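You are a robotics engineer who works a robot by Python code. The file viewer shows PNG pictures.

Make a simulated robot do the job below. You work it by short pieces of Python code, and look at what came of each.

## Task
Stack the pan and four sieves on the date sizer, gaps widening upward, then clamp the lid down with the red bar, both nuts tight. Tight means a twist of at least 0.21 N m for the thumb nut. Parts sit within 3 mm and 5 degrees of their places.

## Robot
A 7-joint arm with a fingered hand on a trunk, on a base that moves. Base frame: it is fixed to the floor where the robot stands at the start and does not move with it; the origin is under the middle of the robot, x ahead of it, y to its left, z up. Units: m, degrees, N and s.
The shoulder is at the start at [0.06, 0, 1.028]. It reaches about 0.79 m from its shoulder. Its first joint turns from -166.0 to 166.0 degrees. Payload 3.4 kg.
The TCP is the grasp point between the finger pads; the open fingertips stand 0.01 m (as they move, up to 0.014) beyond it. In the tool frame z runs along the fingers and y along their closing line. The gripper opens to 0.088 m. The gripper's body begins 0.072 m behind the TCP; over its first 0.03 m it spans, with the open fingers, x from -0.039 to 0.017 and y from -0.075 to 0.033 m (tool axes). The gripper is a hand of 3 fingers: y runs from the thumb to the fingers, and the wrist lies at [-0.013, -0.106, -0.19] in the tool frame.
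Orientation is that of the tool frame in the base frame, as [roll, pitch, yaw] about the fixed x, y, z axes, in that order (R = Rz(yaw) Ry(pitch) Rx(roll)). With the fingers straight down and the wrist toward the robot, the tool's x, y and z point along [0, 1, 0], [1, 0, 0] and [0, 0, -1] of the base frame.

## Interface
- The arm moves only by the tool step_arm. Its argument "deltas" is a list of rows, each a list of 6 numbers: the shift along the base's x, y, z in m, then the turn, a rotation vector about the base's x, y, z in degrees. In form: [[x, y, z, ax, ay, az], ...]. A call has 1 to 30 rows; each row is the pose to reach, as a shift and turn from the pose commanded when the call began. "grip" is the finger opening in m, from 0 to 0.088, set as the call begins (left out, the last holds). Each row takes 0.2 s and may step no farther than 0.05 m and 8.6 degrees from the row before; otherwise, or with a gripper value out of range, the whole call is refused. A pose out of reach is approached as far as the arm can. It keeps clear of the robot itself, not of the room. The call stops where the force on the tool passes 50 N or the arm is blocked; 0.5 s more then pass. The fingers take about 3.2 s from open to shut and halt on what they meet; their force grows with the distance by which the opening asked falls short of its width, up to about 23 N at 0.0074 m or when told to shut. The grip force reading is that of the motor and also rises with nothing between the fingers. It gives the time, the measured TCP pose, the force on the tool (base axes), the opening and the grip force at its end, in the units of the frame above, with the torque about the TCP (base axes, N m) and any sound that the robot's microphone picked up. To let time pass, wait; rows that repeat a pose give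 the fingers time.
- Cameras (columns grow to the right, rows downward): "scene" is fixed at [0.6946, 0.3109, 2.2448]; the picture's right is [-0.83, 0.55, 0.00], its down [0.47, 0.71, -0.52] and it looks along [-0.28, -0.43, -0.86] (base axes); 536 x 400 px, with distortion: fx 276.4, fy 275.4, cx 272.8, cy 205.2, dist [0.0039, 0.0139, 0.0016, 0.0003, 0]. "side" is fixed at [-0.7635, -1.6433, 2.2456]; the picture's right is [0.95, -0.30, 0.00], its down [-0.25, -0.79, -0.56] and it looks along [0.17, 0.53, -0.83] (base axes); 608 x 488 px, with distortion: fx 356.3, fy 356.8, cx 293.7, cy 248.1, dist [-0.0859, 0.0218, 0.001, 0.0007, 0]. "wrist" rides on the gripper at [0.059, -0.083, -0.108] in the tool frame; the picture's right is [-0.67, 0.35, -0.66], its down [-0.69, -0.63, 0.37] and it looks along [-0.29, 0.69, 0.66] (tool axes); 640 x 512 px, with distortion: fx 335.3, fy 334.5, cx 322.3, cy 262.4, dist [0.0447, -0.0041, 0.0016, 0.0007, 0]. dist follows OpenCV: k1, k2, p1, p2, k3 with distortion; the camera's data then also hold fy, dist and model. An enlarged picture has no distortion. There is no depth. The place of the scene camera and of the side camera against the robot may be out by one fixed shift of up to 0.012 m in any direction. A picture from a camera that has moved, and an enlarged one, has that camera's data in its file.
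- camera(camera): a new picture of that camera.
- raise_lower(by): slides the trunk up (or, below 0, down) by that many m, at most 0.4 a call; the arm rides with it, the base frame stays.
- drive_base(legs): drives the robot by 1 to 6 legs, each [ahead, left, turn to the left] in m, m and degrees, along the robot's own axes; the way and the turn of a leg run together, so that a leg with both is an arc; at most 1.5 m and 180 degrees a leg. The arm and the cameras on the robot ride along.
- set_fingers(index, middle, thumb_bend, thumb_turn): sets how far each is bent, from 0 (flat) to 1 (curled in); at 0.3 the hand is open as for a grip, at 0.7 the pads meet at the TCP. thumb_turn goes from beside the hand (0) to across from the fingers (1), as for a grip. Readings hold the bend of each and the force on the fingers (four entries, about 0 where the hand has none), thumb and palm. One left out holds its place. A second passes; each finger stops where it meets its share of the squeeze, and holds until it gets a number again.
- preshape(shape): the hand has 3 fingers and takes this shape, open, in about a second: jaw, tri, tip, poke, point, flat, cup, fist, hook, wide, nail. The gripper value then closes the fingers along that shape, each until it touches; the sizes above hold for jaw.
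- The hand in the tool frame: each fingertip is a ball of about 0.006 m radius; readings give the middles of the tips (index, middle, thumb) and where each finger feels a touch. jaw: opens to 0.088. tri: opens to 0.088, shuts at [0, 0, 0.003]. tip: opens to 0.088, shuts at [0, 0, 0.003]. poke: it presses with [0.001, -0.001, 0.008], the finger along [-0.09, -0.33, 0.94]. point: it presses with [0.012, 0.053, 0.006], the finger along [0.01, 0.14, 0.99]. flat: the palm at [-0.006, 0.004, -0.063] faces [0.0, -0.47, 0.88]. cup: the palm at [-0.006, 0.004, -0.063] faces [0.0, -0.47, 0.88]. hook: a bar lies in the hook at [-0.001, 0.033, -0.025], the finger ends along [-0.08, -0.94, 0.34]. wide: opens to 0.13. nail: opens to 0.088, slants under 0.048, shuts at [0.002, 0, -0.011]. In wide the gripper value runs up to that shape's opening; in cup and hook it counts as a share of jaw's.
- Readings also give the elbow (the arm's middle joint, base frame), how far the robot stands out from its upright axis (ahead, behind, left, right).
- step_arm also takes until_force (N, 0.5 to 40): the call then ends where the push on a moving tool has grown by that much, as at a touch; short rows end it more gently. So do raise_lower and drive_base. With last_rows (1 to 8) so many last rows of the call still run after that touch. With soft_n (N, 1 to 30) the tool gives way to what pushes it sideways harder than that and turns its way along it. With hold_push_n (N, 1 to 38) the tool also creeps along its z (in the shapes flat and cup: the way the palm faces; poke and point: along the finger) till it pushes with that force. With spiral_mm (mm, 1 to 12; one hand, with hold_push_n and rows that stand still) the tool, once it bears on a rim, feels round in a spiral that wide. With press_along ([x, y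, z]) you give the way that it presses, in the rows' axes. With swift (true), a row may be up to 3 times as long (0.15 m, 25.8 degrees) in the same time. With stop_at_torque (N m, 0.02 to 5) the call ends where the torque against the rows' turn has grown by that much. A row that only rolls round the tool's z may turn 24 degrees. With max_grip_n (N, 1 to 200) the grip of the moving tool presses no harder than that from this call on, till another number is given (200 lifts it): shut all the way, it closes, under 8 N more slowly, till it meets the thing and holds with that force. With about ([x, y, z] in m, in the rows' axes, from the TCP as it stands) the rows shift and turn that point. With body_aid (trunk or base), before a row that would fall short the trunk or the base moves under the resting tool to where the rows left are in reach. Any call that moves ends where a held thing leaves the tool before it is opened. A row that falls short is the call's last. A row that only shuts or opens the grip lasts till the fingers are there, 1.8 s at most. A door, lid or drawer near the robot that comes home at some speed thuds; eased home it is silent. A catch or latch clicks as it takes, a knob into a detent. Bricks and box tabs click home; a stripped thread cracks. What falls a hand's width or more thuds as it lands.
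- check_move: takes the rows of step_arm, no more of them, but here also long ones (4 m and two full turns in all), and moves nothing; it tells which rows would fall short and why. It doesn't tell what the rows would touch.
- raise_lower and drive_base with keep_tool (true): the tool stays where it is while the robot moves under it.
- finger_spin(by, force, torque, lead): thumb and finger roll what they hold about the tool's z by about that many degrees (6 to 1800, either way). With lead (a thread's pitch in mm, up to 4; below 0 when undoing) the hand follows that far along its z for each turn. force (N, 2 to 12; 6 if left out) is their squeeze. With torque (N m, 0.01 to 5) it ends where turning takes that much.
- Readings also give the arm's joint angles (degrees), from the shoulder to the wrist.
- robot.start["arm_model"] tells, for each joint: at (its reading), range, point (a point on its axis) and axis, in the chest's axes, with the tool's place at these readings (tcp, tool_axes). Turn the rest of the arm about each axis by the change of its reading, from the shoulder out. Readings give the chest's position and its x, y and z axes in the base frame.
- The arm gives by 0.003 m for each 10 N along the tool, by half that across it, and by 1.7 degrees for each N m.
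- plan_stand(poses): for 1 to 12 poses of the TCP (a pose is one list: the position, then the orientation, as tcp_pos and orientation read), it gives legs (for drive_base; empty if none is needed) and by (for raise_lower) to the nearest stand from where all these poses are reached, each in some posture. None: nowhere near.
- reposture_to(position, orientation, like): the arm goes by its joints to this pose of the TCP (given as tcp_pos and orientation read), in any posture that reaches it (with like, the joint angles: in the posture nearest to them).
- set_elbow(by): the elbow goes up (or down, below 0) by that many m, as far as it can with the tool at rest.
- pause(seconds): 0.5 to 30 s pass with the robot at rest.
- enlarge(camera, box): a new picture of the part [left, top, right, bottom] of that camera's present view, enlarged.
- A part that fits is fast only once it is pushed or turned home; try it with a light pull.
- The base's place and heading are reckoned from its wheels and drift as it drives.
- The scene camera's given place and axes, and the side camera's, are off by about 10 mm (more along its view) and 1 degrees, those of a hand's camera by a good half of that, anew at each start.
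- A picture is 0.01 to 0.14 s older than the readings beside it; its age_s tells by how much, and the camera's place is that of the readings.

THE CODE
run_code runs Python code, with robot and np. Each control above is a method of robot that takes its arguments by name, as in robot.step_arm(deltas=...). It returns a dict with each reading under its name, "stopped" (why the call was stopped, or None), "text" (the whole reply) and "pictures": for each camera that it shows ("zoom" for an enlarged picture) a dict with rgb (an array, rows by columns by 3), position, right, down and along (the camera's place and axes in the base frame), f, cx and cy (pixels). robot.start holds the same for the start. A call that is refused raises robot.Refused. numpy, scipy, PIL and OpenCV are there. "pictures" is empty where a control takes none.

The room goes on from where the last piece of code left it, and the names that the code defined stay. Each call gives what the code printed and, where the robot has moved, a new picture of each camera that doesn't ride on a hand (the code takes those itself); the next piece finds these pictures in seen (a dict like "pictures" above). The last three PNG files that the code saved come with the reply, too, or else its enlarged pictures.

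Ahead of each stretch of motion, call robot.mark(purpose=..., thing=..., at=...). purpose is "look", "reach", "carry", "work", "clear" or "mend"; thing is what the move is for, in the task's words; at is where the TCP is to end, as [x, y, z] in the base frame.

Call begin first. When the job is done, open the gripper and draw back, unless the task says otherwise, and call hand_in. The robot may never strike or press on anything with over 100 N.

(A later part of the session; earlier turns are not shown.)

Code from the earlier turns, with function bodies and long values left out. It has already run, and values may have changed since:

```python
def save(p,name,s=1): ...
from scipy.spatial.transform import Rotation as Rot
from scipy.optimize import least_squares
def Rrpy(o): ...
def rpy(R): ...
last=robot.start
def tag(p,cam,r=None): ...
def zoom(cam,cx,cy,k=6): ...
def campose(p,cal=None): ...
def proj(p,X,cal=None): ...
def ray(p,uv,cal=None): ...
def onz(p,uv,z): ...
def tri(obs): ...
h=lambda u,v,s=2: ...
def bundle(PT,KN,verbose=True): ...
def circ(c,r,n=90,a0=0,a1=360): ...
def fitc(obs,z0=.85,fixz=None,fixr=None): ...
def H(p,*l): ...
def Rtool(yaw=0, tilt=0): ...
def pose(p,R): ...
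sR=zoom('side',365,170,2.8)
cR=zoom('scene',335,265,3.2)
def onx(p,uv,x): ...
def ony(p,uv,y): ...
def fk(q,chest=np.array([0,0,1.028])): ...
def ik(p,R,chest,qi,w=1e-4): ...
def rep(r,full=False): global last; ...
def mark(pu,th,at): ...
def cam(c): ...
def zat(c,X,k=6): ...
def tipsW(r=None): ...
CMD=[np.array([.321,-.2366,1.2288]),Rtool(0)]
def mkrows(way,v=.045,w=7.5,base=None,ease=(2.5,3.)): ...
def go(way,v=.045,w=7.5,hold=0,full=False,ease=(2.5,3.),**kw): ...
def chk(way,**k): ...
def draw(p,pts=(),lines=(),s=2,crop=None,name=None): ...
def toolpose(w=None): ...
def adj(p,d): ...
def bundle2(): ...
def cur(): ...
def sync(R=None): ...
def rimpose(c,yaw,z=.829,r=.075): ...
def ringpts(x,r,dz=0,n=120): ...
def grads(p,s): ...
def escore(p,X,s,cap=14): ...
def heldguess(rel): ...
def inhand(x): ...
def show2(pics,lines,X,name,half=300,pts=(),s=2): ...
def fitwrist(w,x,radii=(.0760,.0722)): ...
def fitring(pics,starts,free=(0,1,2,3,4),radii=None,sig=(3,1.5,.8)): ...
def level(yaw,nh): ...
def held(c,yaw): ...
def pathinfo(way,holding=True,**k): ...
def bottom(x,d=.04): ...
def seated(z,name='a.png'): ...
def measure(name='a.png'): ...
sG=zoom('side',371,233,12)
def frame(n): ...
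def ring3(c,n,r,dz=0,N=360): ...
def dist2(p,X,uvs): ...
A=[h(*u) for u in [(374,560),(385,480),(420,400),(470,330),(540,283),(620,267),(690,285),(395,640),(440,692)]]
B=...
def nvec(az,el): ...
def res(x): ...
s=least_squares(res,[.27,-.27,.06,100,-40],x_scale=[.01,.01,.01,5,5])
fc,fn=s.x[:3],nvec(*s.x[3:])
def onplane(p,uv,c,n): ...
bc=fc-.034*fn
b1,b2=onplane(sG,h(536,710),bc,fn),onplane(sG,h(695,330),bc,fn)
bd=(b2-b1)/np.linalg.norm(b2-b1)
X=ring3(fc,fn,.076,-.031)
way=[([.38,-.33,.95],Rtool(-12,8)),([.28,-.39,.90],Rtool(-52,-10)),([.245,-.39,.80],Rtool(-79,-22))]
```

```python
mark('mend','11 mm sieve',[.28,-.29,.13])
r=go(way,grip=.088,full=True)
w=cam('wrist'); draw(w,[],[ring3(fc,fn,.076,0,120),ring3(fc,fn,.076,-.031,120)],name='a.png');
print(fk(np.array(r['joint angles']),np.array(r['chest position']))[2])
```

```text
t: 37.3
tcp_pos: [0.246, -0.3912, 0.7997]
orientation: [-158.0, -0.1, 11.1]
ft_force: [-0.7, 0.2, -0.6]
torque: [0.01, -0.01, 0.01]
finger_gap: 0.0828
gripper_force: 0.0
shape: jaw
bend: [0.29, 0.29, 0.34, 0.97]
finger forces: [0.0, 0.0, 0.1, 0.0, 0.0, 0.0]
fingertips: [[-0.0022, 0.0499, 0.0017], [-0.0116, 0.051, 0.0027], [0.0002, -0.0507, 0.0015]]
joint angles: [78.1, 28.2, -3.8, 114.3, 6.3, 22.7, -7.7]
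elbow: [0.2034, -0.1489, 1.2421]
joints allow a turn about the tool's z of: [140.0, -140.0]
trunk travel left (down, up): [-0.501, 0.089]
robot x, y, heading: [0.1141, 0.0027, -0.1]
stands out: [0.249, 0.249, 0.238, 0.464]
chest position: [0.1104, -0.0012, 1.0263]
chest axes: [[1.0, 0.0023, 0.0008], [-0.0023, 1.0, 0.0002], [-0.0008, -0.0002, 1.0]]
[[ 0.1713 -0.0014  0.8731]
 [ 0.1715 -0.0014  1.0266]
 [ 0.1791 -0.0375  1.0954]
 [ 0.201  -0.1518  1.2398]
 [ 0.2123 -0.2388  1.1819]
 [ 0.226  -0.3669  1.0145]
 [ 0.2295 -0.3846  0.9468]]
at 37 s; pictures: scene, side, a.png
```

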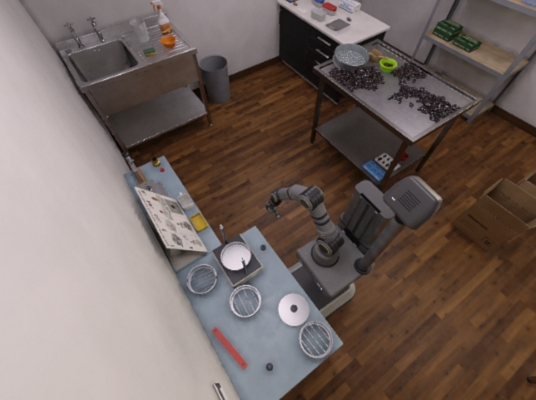

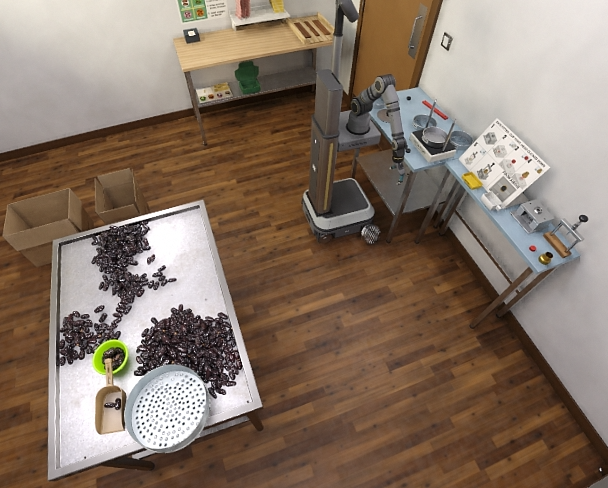

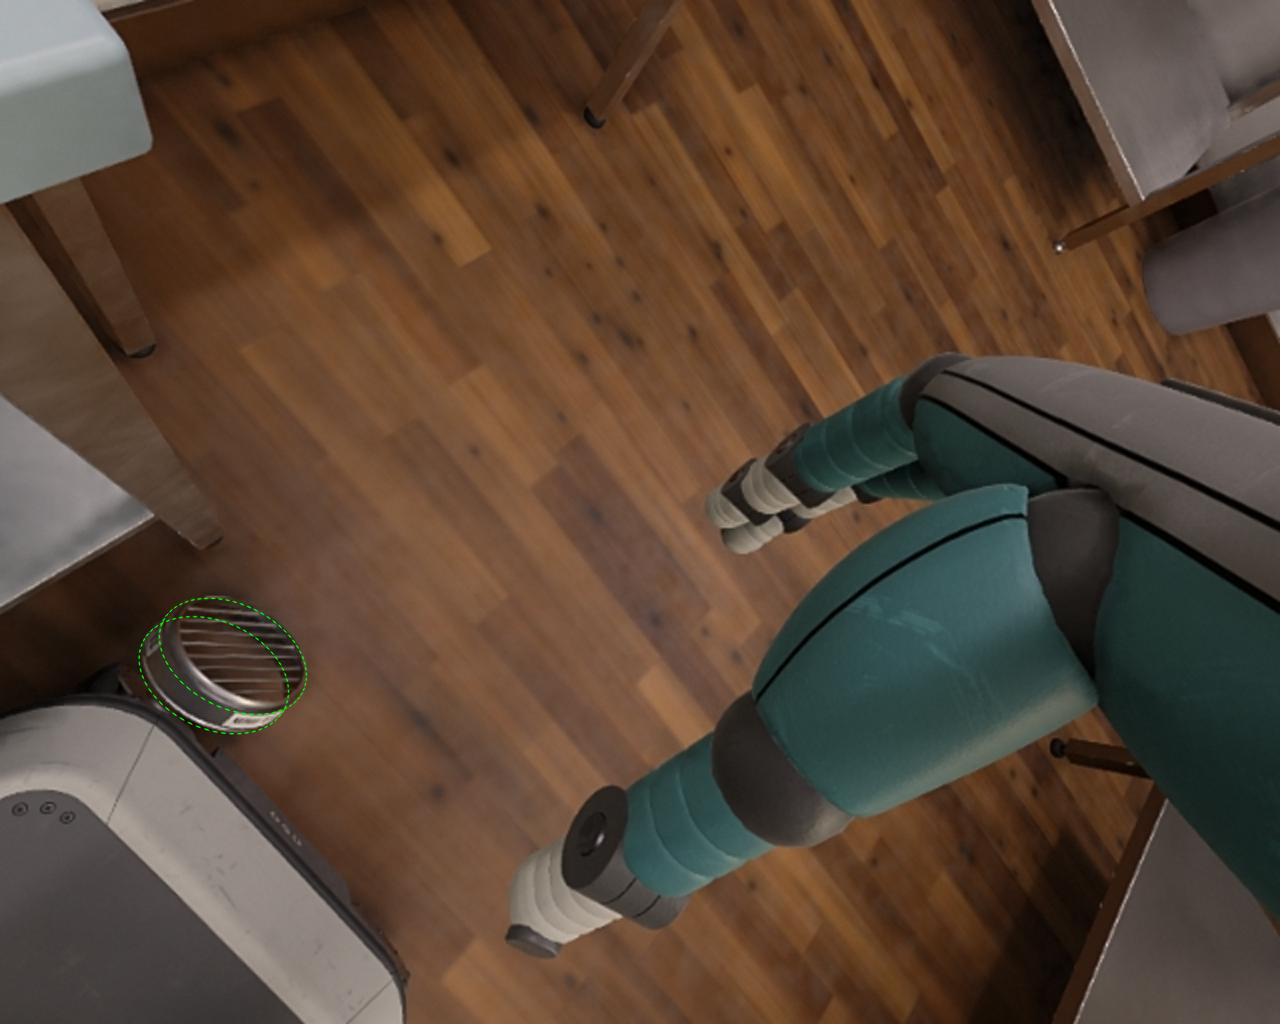

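```python
wF=zoom('wrist',110,335,5)
r=rep(robot.raise_lower(by=-.4))
if not r['stopped']: r=rep(robot.raise_lower(by=-.09),True)
print(sync(CMD[1]))
w=cam('wrist'); draw(w,[],[ring3(fc,fn,.076,0,120),ring3(fc,fn,.076,-.031,120)],name='a.png'); draw(wF,[],[ring3(fc,fn,.076,0,120),ring3(fc,fn,.076,-.031,120)],name='b.png');
save(zoom('side',365,215,4),'c.png',2)
```

```text
t 42.6 stop None p [0.2444, -0.3895, 0.4006] o [-158.0, -0.1, 11.2] F [-0.6, 0.0, 0.4] T [0.0, 0.01, 0.0] gap 0.0828 gf 0.1 q [78.5, 28.2, -3.5, 114.2, 6.0, 22.6, -7.5] {}
t: 44.2
tcp_pos: [0.2454, -0.39, 0.3103]
orientation: [-158.0, -0.1, 11.1]
ft_force: [-0.3, 0.1, 0.2]
torque: [-0.02, 0.0, -0.01]
finger_gap: 0.0828
gripper_force: 0.0
shape: jaw
bend: [0.29, 0.29, 0.34, 0.97]
finger forces: [0.1, 0.0, 0.0, 0.0, 0.0, 0.0]
fingertips: [[-0.0022, 0.0499, 0.0017], [-0.0116, 0.051, 0.0027], [0.0002, -0.0507, 0.0015]]
joint angles: [78.5, 28.0, -3.5, 114.3, 5.9, 22.8, -7.4]
elbow: [0.2003, -0.1513, 0.7518]
trunk travel left (down, up): [-0.011, 0.579]
robot x, y, heading: [0.1141, 0.0027, -0.1]
stands out: [0.249, 0.249, 0.238, 0.464]
chest position: [0.1125, -0.0004, 0.5379]
chest axes: [[1.0, 0.0023, 0.0008], [-0.0023, 1.0, 0.0001], [-0.0008, -0.0001, 1.0]]
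[ 0.2443 -0.3898  0.3107]
at 44 s; pictures: scene, side, a.png, b.png, c.png
```

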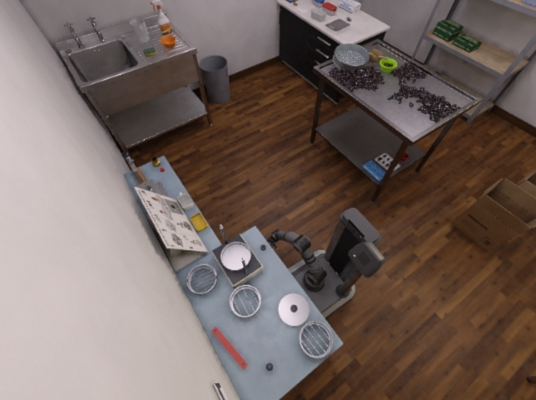

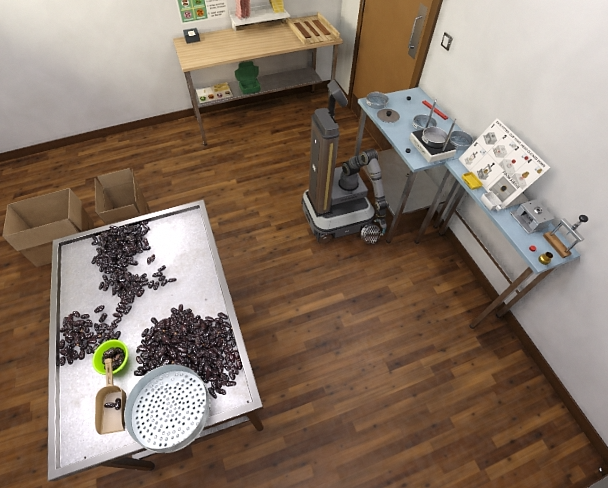

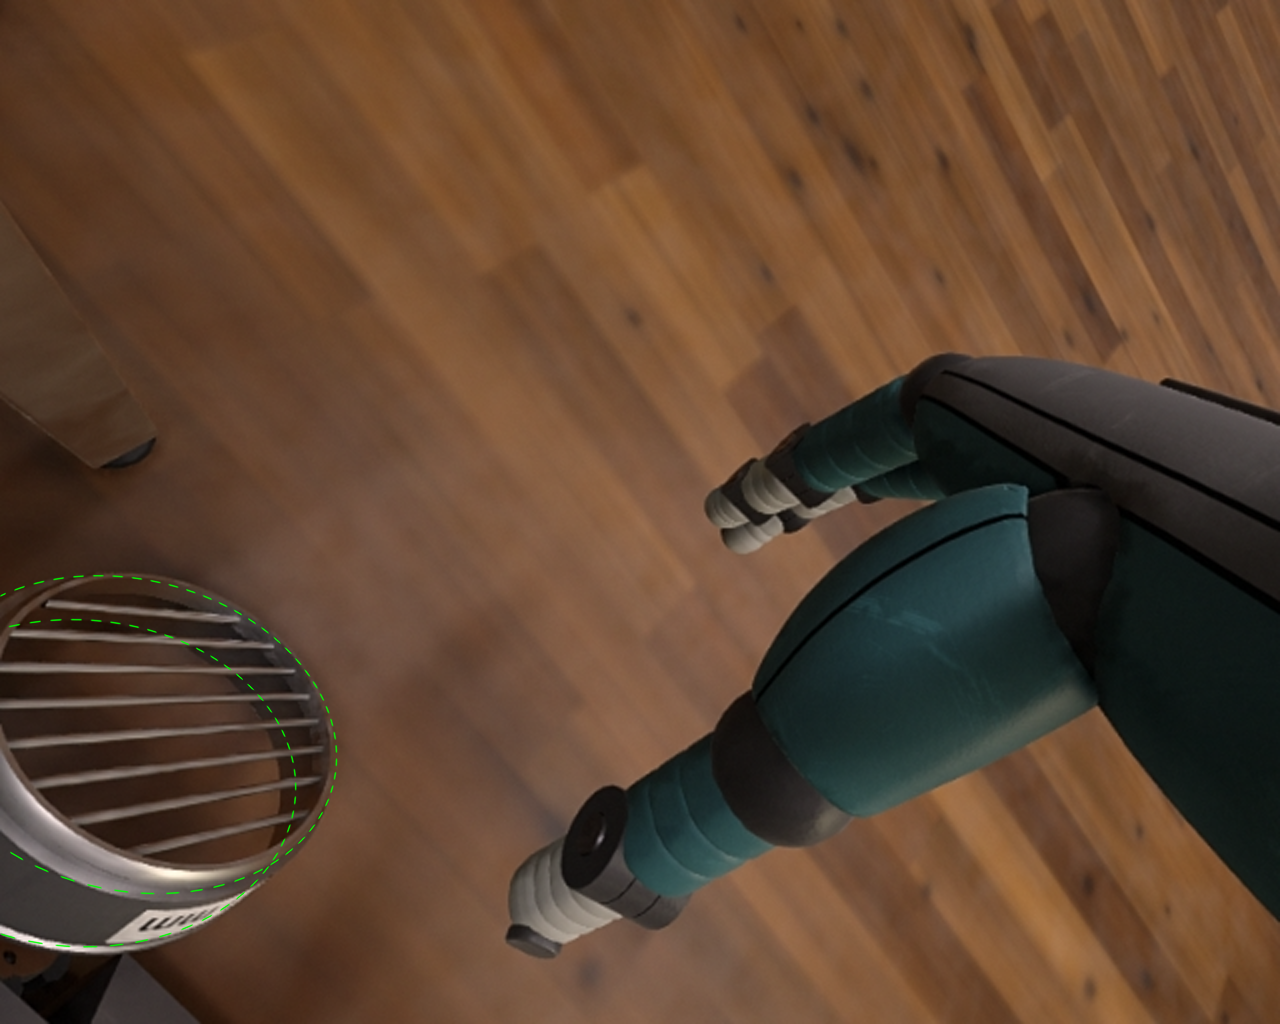

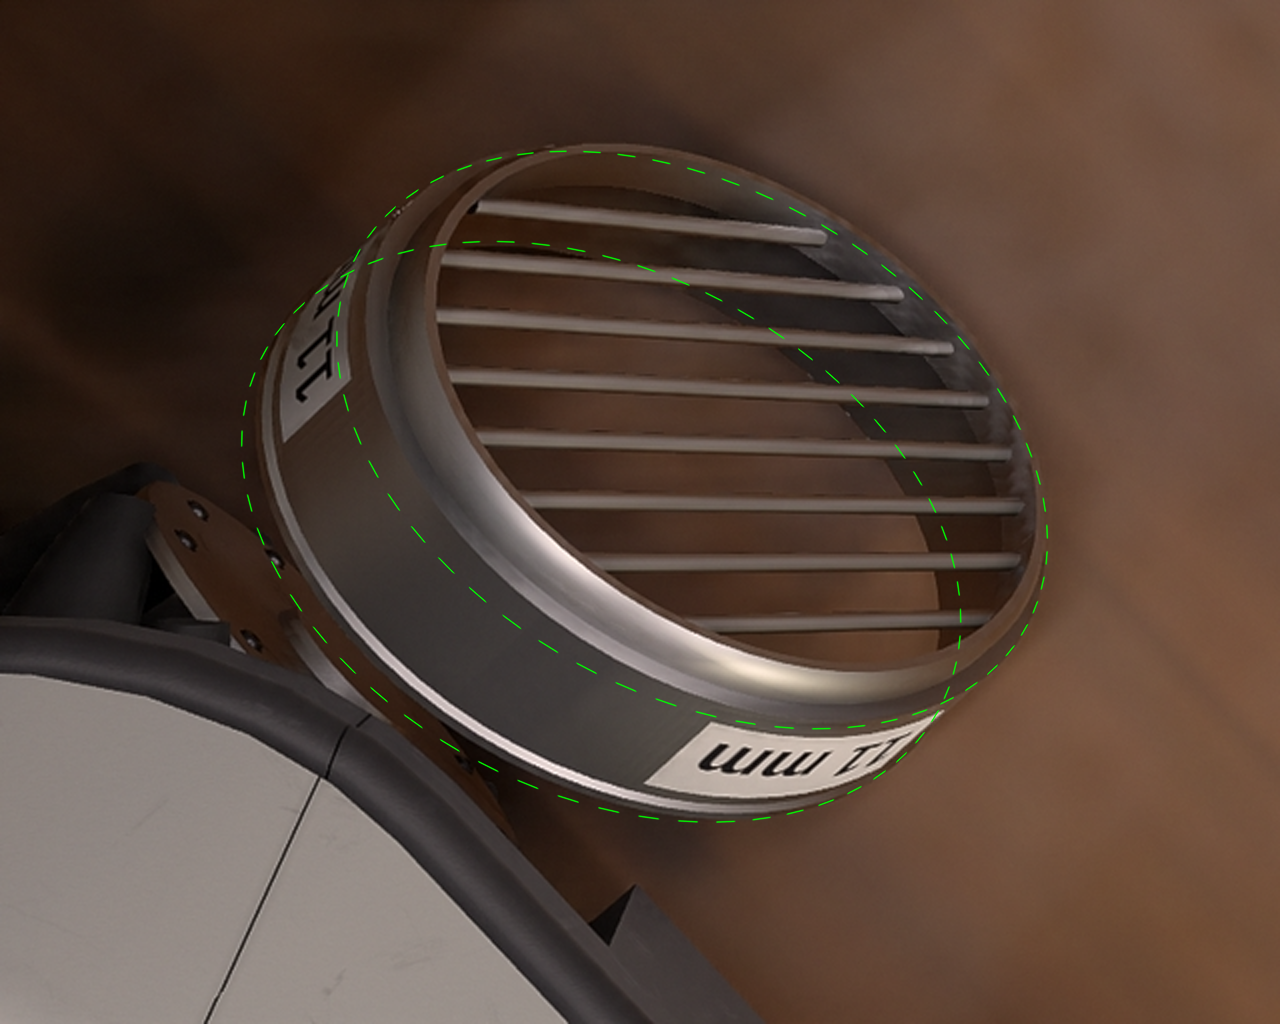

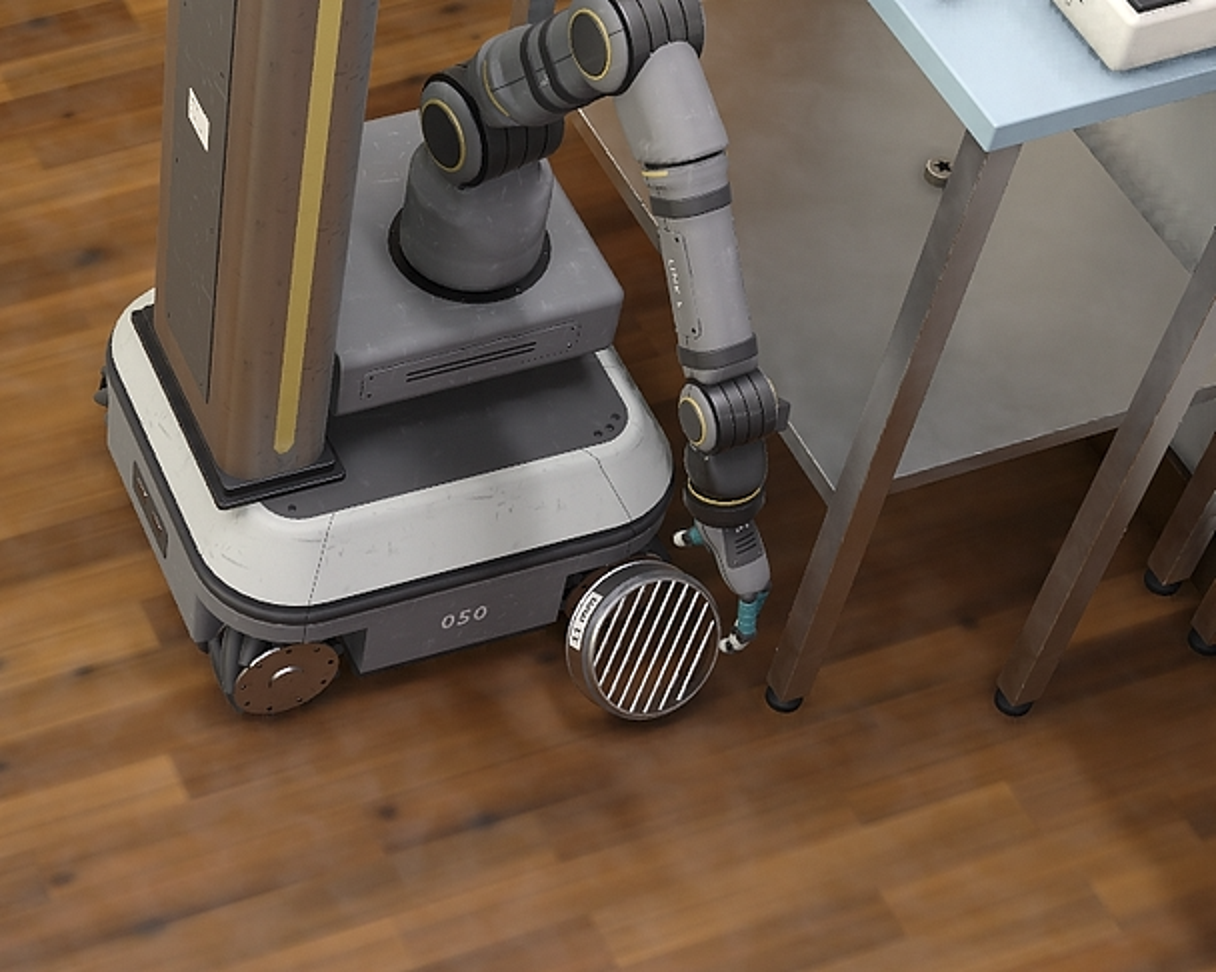

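```python
wG=w
hh=lambda l:[h(*u) for u in l]
def res(x):
    n=nvec(x[3],x[4]); X=ring3(x[:3],n,.076,-.0005); Y=ring3(x[:3],n,.076,-.030)
    return np.r_[dist2(sG,X,A)/2,dist2(sG,Y,B)/2,
     dist2(wF,X,hh([(258,430),(275,540),(330,640),(420,725),(540,785),(700,818),(820,800)]))/3,
     dist2(wF,Y,hh([(352,360),(380,470),(450,570),(560,655),(700,710),(830,722),(930,700)]))/3,
     dist2(wG,X,hh([(20,938),(90,953),(170,940)])),dist2(wG,Y,hh([(10,850),(80,885),(160,897),(230,890)])),
     dist2(wG,ring3(x[:3],n,.0675,-.04),hh([(110,573),(230,608),(310,690),(334,770)])),(X[:,2].min())/.002]
s=least_squares(res,s.x,x_scale=[.01,.01,.01,5,5]); print(s.x,s.fun.round(1))
fc,fn=s.x[:3],nvec(*s.x[3:]); X=ring3(fc,fn,.076); foot=X[X[:,2].argmin()]; top=X[X[:,2].argmax()]; up=(top-fc)/.076; print('foot',foot,'top',top,'edge',top-.03*fn)
TH=np.array([0,-.0505,.0015]); YF=s.x[3]-180
for tilt in (-22,-35,-50):
  for a in (.012,.02,.028):
    R=Rtool(YF,tilt); tp=top-a*fn+.006*up; p=tp-R@TH
    print(tilt,a,tp,end=' '); chk([(p+[0,-.02,.06],R),(p+[0,-.003,.02],R),(p,R)])
```

```text
[  0.279   -0.2611   0.0635  99.941  -33.4745] [ 0.2  1.6  2.3  1.1  0.7  0.3 -0.2 -0.4 -0.2  1.6 -0.2 -1.  -0.5  1.1  1.3  1.9 -0.3 -0.8 -1.1 -1.5 -0.4  0.3  1.1  1.5  0.4 -0.8 -1.   0.1  0.8  1.3  1.
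 -0.4 -1.  -0.5  0.8  2.1  2.5  0.6 -2.5 -1.9  0.3 -0.6 -0.3 -1.6 -2.1  1.4  4.  -2.1  0.2]
foot [ 0.2862 -0.3024  0.0001] top [ 0.2717 -0.2198  0.1269] edge [ 0.2761 -0.2444  0.1435]
-22 0.012 [ 0.2729 -0.2264  0.1386] 7 rows: would fall short: row 6, 7 (row 6: the arm would meet the robot's body; short by 0.006 m and 0.0 degrees; no clear posture reaches the last pose from here; it does with the base 0.071 m ahead and 0.071 to the left; it does with the tool turned by [15.0, 3.0, 0.0] degrees about the base axes; with body_aid the robot looks for a place from which the rows are in reach)
fingertips at the last pose, as now bent (base frame): [[0.288, -0.318, 0.1], [0.279, -0.32, 0.098], [0.274, -0.226, 0.138]]
-22 0.02 [ 0.274 -0.233  0.143] 7 rows: every row is in reach
fingertips at the last pose, as now bent (base frame): [[0.289, -0.325, 0.105], [0.28, -0.326, 0.102], [0.275, -0.233, 0.142]]
-22 0.028 [ 0.2752 -0.2395  0.1474] 7 rows: every row is in reach
fingertips at the last pose, as now bent (base frame): [[0.29, -0.331, 0.109], [0.281, -0.333, 0.107], [0.276, -0.24, 0.146]]
-35 0.012 [ 0.2729 -0.2264  0.1386] 8 rows: would fall short: row 7, 8 (row 7: the arm would meet the robot's body; short by 0.011 m and 0.0 degrees; no clear posture reaches the last pose from here; it does with the base 0.071 m ahead and 0.071 to the left; it does with the tool turned by [15.0, 3.0, 0.0] degrees about the base axes; with body_aid the robot looks for a place from which the rows are in reach)
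fingertips at the last pose, as now bent (base frame): [[0.286, -0.308, 0.08], [0.277, -0.309, 0.078], [0.274, -0.227, 0.137]]
-35 0.02 [ 0.274 -0.233  0.143] 8 rows: every row is in reach
fingertips at the last pose, as now bent (base frame): [[0.287, -0.314, 0.085], [0.278, -0.315, 0.082], [0.275, -0.233, 0.142]]
-35 0.028 [ 0.2752 -0.2395  0.1474] 7 rows: every row is in reach
fingertips at the last pose, as now bent (base frame): [[0.288, -0.321, 0.089], [0.279, -0.322, 0.087], [0.276, -0.24, 0.146]]
-50 0.012 [ 0.2729 -0.2264  0.1386] 9 rows: would fall short: row 8, 9 (row 8: the arm would meet the robot's body; short by 0.013 m and 0.0 degrees; no clear posture reaches the last pose from here; it does with the base 0.071 m ahead and 0.071 to the left; it does with the tool turned by [15.0, 3.0, 0.0] degrees about the base axes; with body_aid the robot looks for a place from which the rows are in reach)
fingertips at the last pose, as now bent (base frame): [[0.283, -0.29, 0.061], [0.274, -0.291, 0.059], [0.274, -0.227, 0.137]]
-50 0.02 [ 0.274 -0.233  0.143] 8 rows: every row is in reach
fingertips at the last pose, as now bent (base frame): [[0.284, -0.297, 0.065], [0.275, -0.297, 0.063], [0.275, -0.233, 0.142]]
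-50 0.028 [ 0.2752 -0.2395  0.1474] 8 rows: every row is in reach
fingertips at the last pose, as now bent (base frame): [[0.285, -0.303, 0.07], [0.276, -0.304, 0.067], [0.276, -0.24, 0.146]]
at 44 s; pictures: scene, side
```

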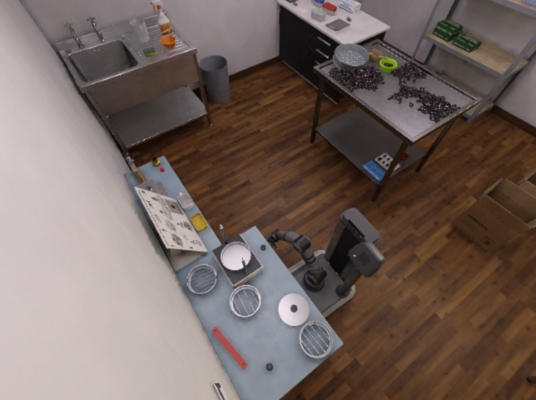

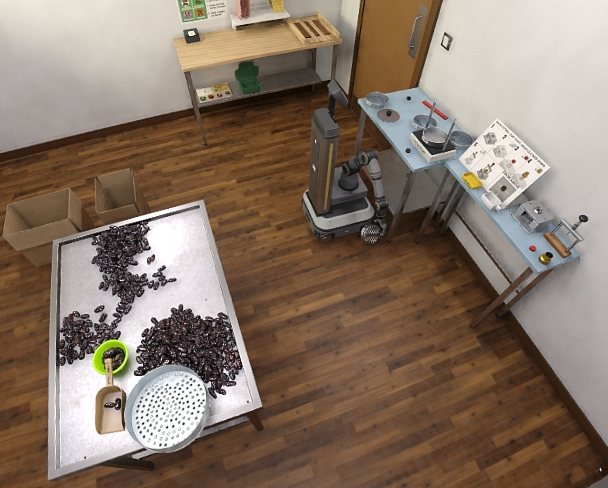

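```python
R=Rtool(YF,-22); tp=top-.021*fn+.006*up; p=tp-R@TH
mark('mend','11 mm sieve',p)
r=go([(p+[0,-.02,.06],R),(p+[0,-.003,.025],R),(p+[0,0,.010],R)],v=.035)
t,_=toolpose(); print(t-CMD[0])
r=go([(p+[0,0,-.005],R)],v=.002,ease=(1,1),until_force=1.8,full=True)
t,Rt=toolpose(); print('thumb',t+Rt@last['fingertips'][2],tp)
FL_=[ring3(fc,fn,.076,0,120),ring3(fc,fn,.076,-.03,120)]
draw(cam('wrist'),[],FL_,name='a.png'); draw(zoom('side',371,228,8),[],FL_,name='b.png');
```

```text
t 47.0 stop None p [0.2828, -0.2807, 0.1359] o [-158.2, -0.1, 10.3] F [0.2, 0.0, 0.0] T [0.01, 0.01, 0.0] gap 0.0828 gf 0.1 q [69.6, 54.4, -0.5, 124.5, 8.6, -14.0, 1.4] {}
[-0.0005 -0.0007 -0.0016]
t: 49.1
tcp_pos: [0.2821, -0.28, 0.1238]
orientation: [-158.2, -0.1, 10.3]
ft_force: [-0.3, 0.2, 1.5]
torque: [0.04, 0.01, -0.03]
finger_gap: 0.0824
gripper_force: 0.0
shape: jaw
bend: [0.29, 0.29, 0.35, 0.97]
finger forces: [0.1, 0.1, 0.0, 0.1, 1.6, 0.1]
fingertips: [[-0.0022, 0.0499, 0.0017], [-0.0116, 0.051, 0.0027], [0.0, -0.0508, 0.0012]]
touch: [-, -, [-0.0002, -0.047, 0.0047]]
joint angles: [69.9, 57.2, -0.4, 122.8, 8.3, -15.0, 1.6]
elbow: [0.2556, -0.221, 0.6519]
joints allow a turn about the tool's z of: [190.0, -210.0]
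trunk travel left (down, up): [-0.011, 0.579]
robot x, y, heading: [0.1141, 0.0027, -0.1]
stands out: [0.249, 0.249, 0.238, 0.354]
chest position: [0.1126, -0.0003, 0.5383]
chest axes: [[1.0, 0.0023, 0.0007], [-0.0023, 1.0, 0.0001], [-0.0007, -0.0001, 1.0]]
stopped in row 8: the force on the tool changed by as much as was asked; the commanded pose now lies on the row's line, as far along as the tool got
thumb [ 0.275  -0.2342  0.1396] [ 0.2742 -0.2338  0.1435]
at 49 s; pictures: scene, side, a.png, b.png
```

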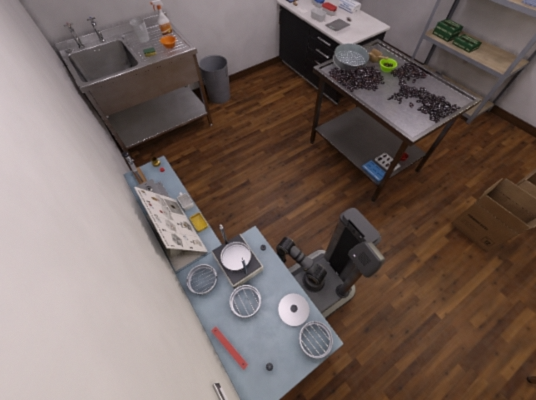

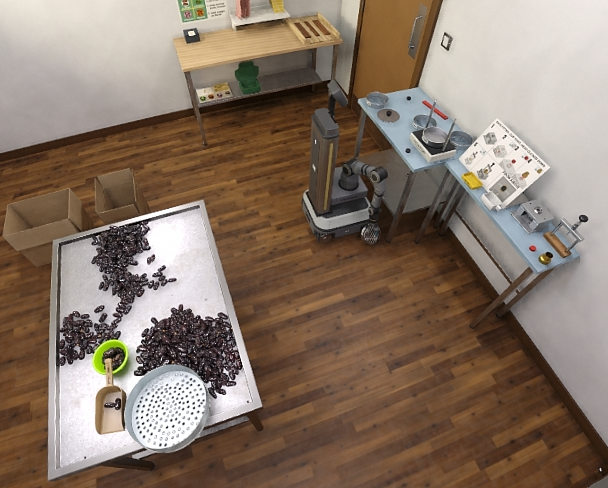

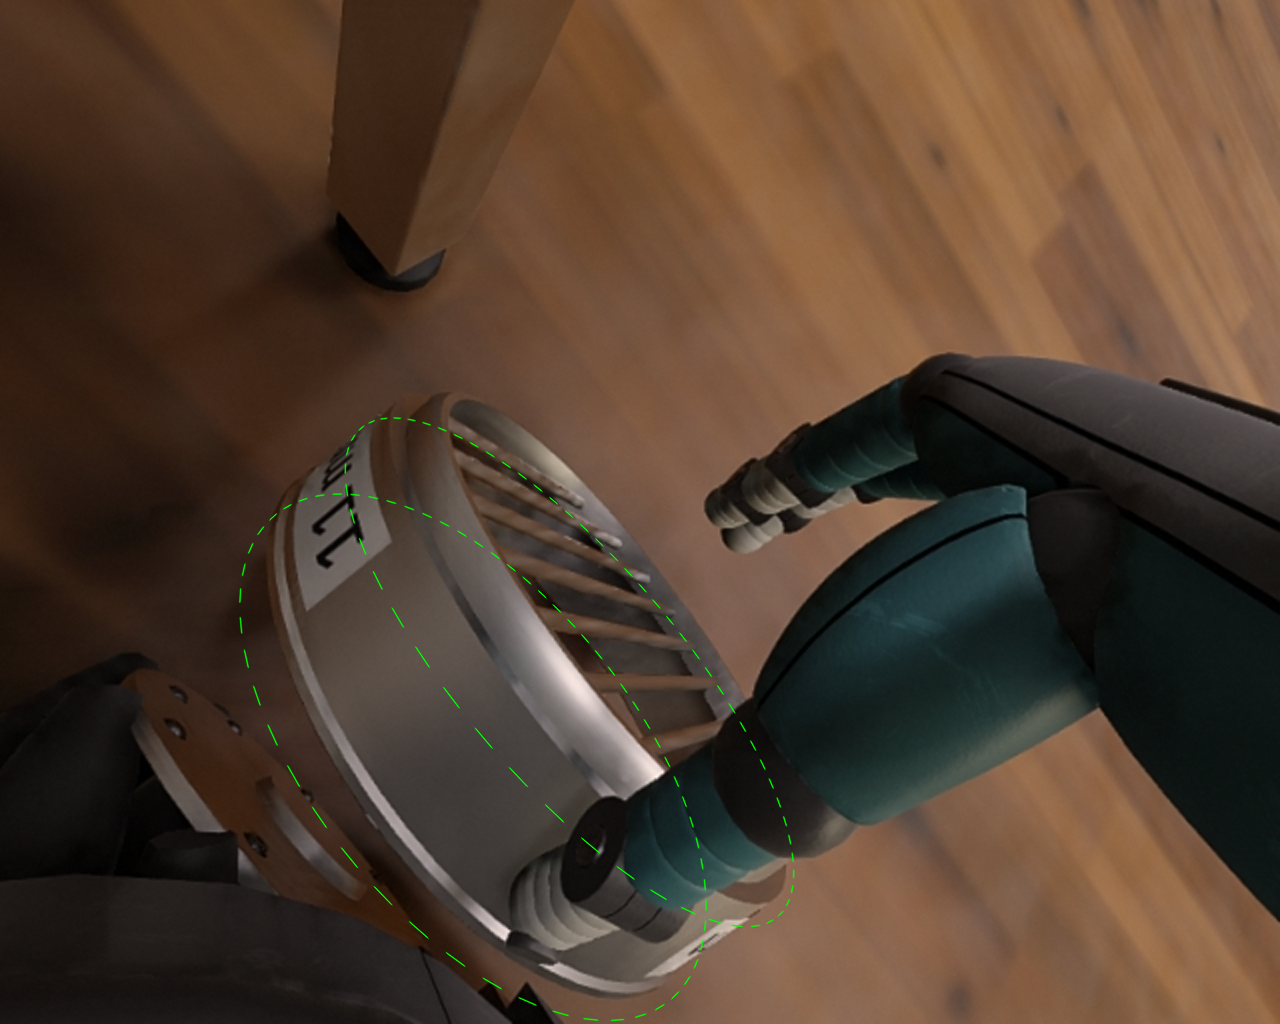

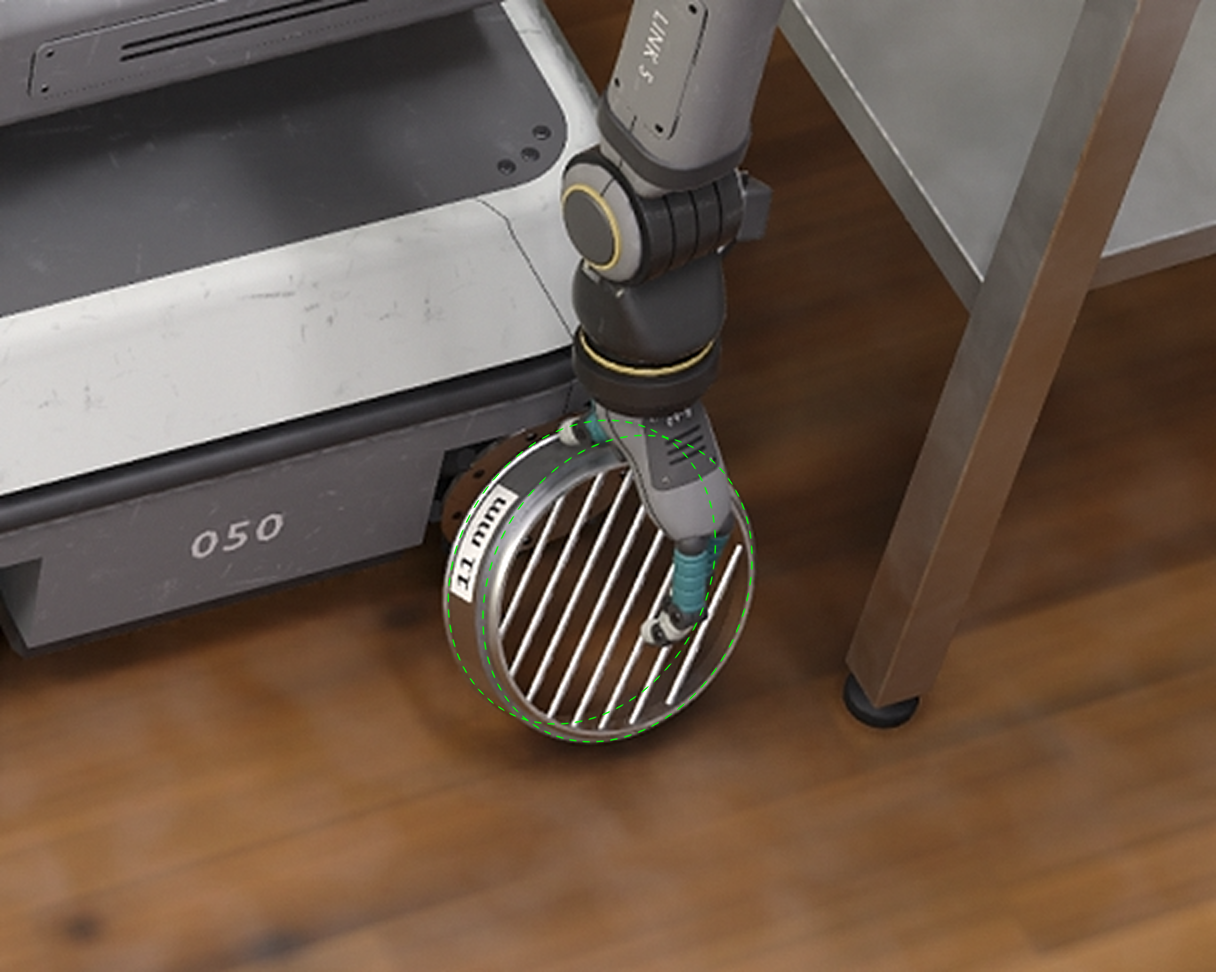

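```python
wH=cam('wrist'); sH_=zoom('side',371,228,8)
def res(x):
    n=nvec(x[3],x[4]); X=ring3(x[:3],n,.076,-.0005); Y=ring3(x[:3],n,.076,-.030)
    return np.r_[dist2(sH_,X,hh([(444,610),(455,540),(490,480),(540,440),(470,690)]))/1.5,dist2(sH_,Y,hh([(484,610),(500,530),(560,465),(755,590),(735,660),(680,720),(600,742),(520,705)]))/2,
     dist2(wH,X,hh([(268,560),(285,660),(330,760),(400,855),(490,940),(570,988),(630,997)]))/1.5,dist2(wH,Y,hh([(388,470),(410,560),(470,660),(540,750),(590,800)]))/2.5,(X[:,2].min())/.002]
s=least_squares(res,s.x,x_scale=[.01,.01,.01,5,5]); print(s.x,s.fun.round(1))
fc,fn=s.x[:3],nvec(*s.x[3:]); X=ring3(fc,fn,.076); foot=X[X[:,2].argmin()]; top=X[X[:,2].argmax()]; up=(top-fc)/.076; print('foot',foot,'top',top)
th=t+Rt@last['fingertips'][2]; ax=np.cross(up,-fn); print('thumb in sieve frame',(th-foot)@up,-(th-foot)@fn,(th-foot)@ax,ax)
arc=[Rot.from_rotvec(ax*np.radians(a)).apply(th-foot)+foot-th for a in np.linspace(0,-s.x[4],13)[1:]]; print(np.array(arc))
```

```text
[  0.28    -0.2646   0.0631  96.1191 -33.1102] [-1.5 -2.1 -2.5 -2.2 -1.8  0.9 -1.5 -1.5  0.4 -0.8 -0.7  1.2  2.9 -0.6 -0.3 -0.4  0.5  1.1  0.8  1.2  1.3 -0.8 -0.5 -0.2  0.6 -0.1]
foot [ 0.2844 -0.3059 -0.0005] top [ 0.2756 -0.2233  0.1268]
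thumb in sieve frame 0.15685432853636305 0.015962935057508038 -0.0017413685429959935 [ 0.9943  0.1066 -0.    ]
[[ 0.0007 -0.0068  0.0033]
 [ 0.0015 -0.0137  0.0063]
 [ 0.0022 -0.0208  0.009 ]
 [ 0.003  -0.028   0.0113]
 [ 0.0038 -0.0353  0.0132]
 [ 0.0046 -0.0427  0.0148]
 [ 0.0054 -0.0501  0.016 ]
 [ 0.0062 -0.0576  0.0169]
 [ 0.007  -0.0652  0.0174]
 [ 0.0078 -0.0727  0.0176]
 [ 0.0086 -0.0802  0.0173]
 [ 0.0094 -0.0878  0.0168]]
at 49 s; pictures: 185_zoom.png
```

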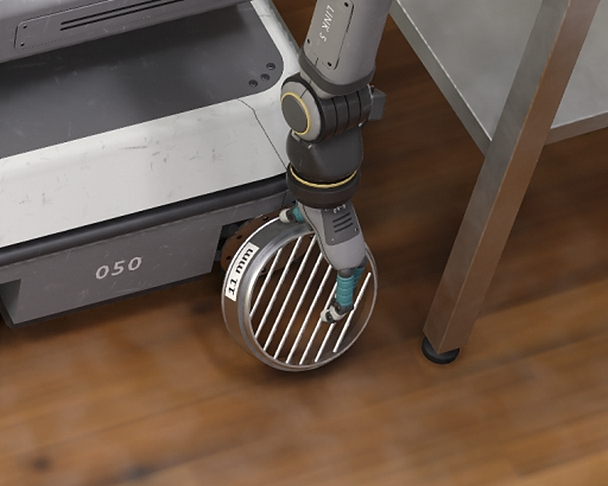

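```python
u=np.r_[.4,.8,np.ones(13),.7,.4]; ang=np.cumsum(u)/u.sum()*(-s.x[4])
rows=[np.r_[Rot.from_rotvec(ax*np.radians(a)).apply(th-foot)+foot-th,0,0,0].tolist() for a in ang]
mark('mend','11 mm sieve',t+rows[-1][:3])
r=rep(robot.step_arm(deltas=rows,hold_push_n=2,press_along=[0.02,-.2,-.98]),True); sync(R)
save(cam('wrist'),'a.png',2); save(zoom('side',373,230,8),'b.png',2)
```

```text
t: 53.1
tcp_pos: [0.2911, -0.3668, 0.1417]
orientation: [-158.2, -0.1, 10.3]
ft_force: [0.9, -1.1, 0.4]
torque: [-0.01, -0.01, 0.0]
finger_gap: 0.0824
gripper_force: 0.0
shape: jaw
bend: [0.29, 0.29, 0.35, 0.97]
finger forces: [0.1, 0.0, 0.0, 0.0, 0.1, 0.0]
fingertips: [[-0.0022, 0.0499, 0.0017], [-0.0116, 0.051, 0.0027], [0.0004, -0.0505, 0.001]]
joint angles: [71.2, 58.0, -2.4, 106.0, 7.1, 1.0, 0.6]
elbow: [0.2483, -0.2293, 0.6473]
joints allow a turn about the tool's z of: [120.0, -120.0]
trunk travel left (down, up): [-0.011, 0.579]
robot x, y, heading: [0.1141, 0.0027, -0.1]
stands out: [0.249, 0.249, 0.238, 0.441]
chest position: [0.1126, -0.0004, 0.5383]
chest axes: [[1.0, 0.0023, 0.0006], [-0.0023, 1.0, 0.0003], [-0.0006, -0.0003, 1.0]]
at 53 s; pictures: scene, side, a.png, b.png
```

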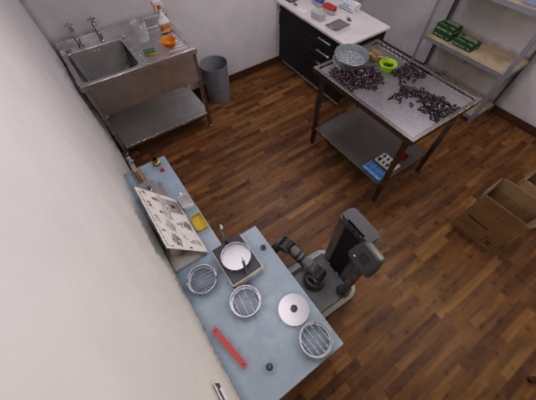

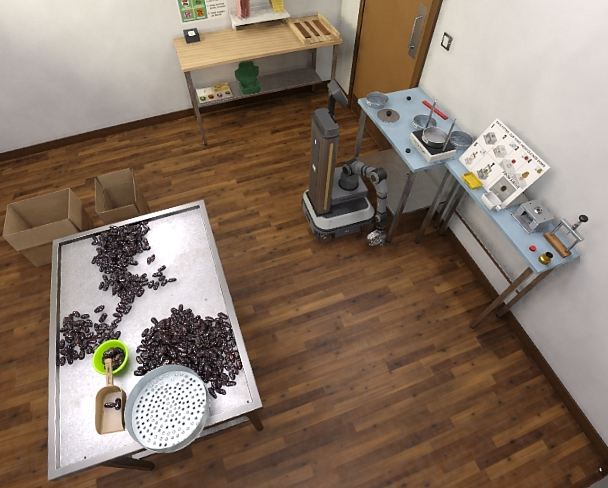

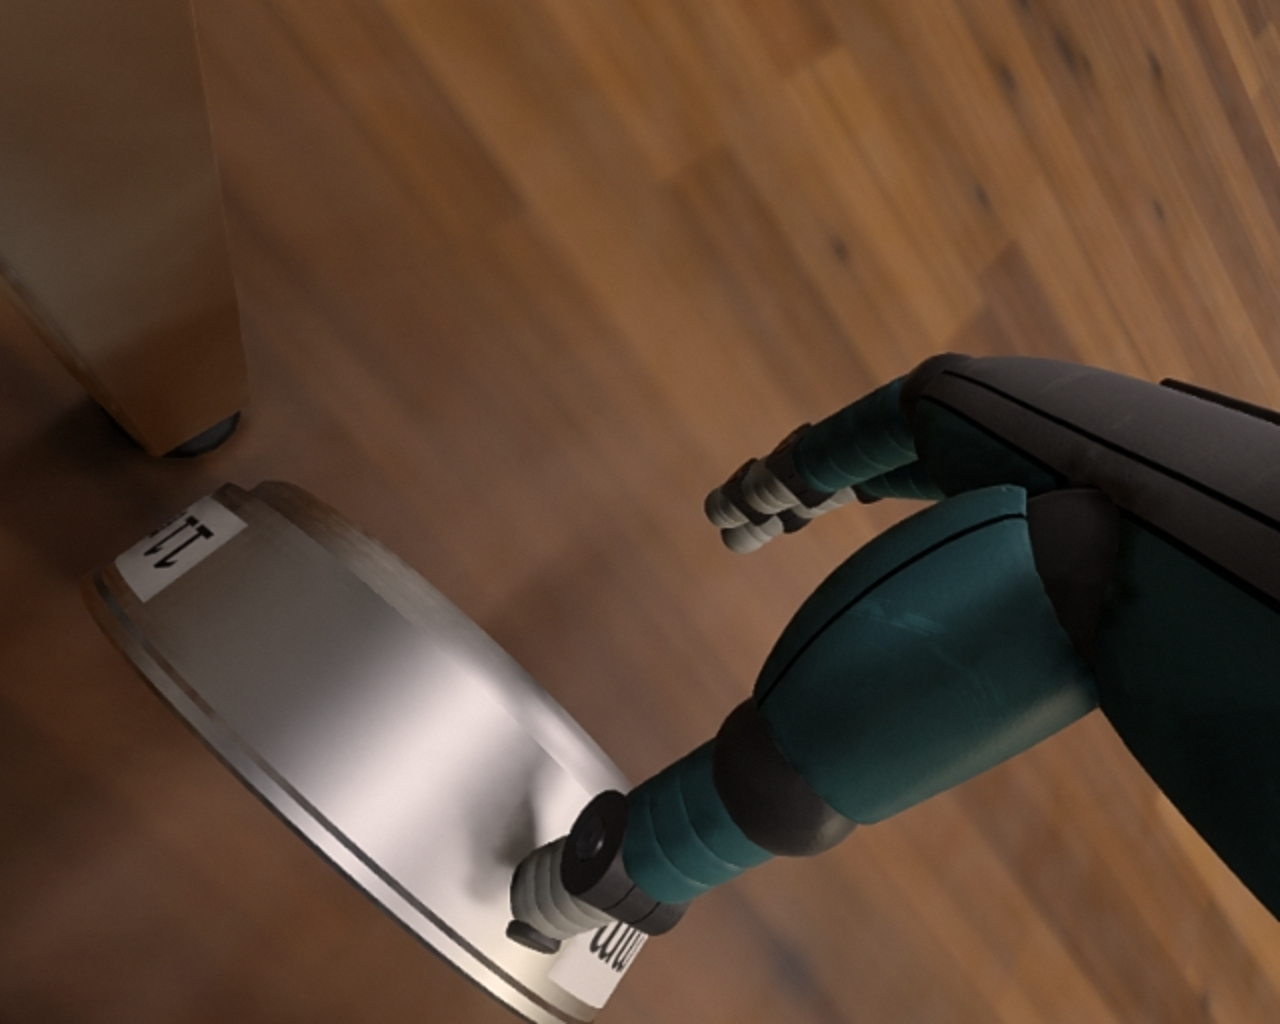

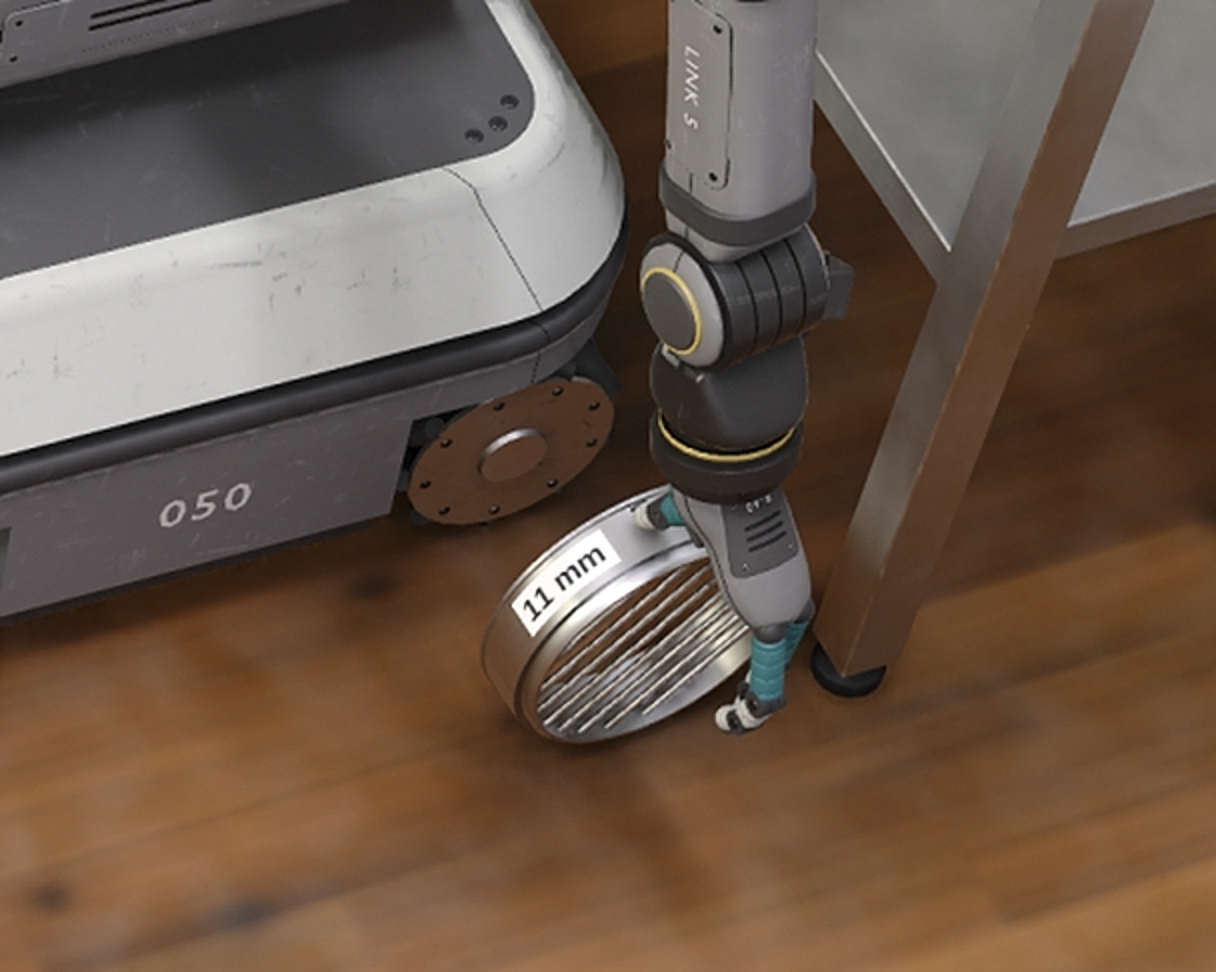

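```python
wH=cam('wrist'); sH_=zoom('side',373,230,8)
def res(x):
    n=nvec(x[3],x[4]); X=ring3(x[:3],n,.076,-.0005); Y=ring3(x[:3],n,.076,-.030)
    return np.r_[dist2(sH_,X,hh([(480,660),(495,610),(540,555),(600,512),(660,488)])),dist2(sH_,Y,hh([(514,700),(530,650),(580,595),(650,550),(550,738)]))/2,
     dist2(wH,X,hh([(80,590),(115,648),(200,735),(300,832),(400,920),(500,1000)]))/1.5,(X[:,2].min())/.002]
s=least_squares(res,[.285,-.306,.076,90,0],x_scale=[.01,.01,.01,5,5]); print(s.x,s.fun.round(1))
fc,fn=s.x[:3],nvec(*s.x[3:]); t,Rt=toolpose(); print(tipsW(),t)
FL_=[ring3(fc,fn,.076,0,120),ring3(fc,fn,.076,-.03,120)]
show2([wH,sH_],FL_,fc,'a.png',half=400)
print('leg foot',tri([(wH,h(160,456)),(sH_,h(813,635))]),onz(wH,h(160,456),.015),onz(wH,h(247,408),.015))
```

```text
[ 0.2933 -0.3043  0.0795 95.4845  1.6036] [-0.4  0.3 -1.4 -1.8 -0.3  0.9 -0.1 -0.8 -0.9 -1.4 -0.5 -0.4  0.4  0.   0.4  1.   1.8]
[[ 0.2971 -0.4122  0.1216]
 [ 0.288  -0.4145  0.1202]
 [ 0.283  -0.3202  0.1595]] [ 0.2921 -0.3685  0.1392]
leg foot [ 0.3995 -0.324   0.0182] [ 0.4011 -0.3244  0.015 ] [ 0.4016 -0.3522  0.015 ]
at 53 s; pictures: a.png
```

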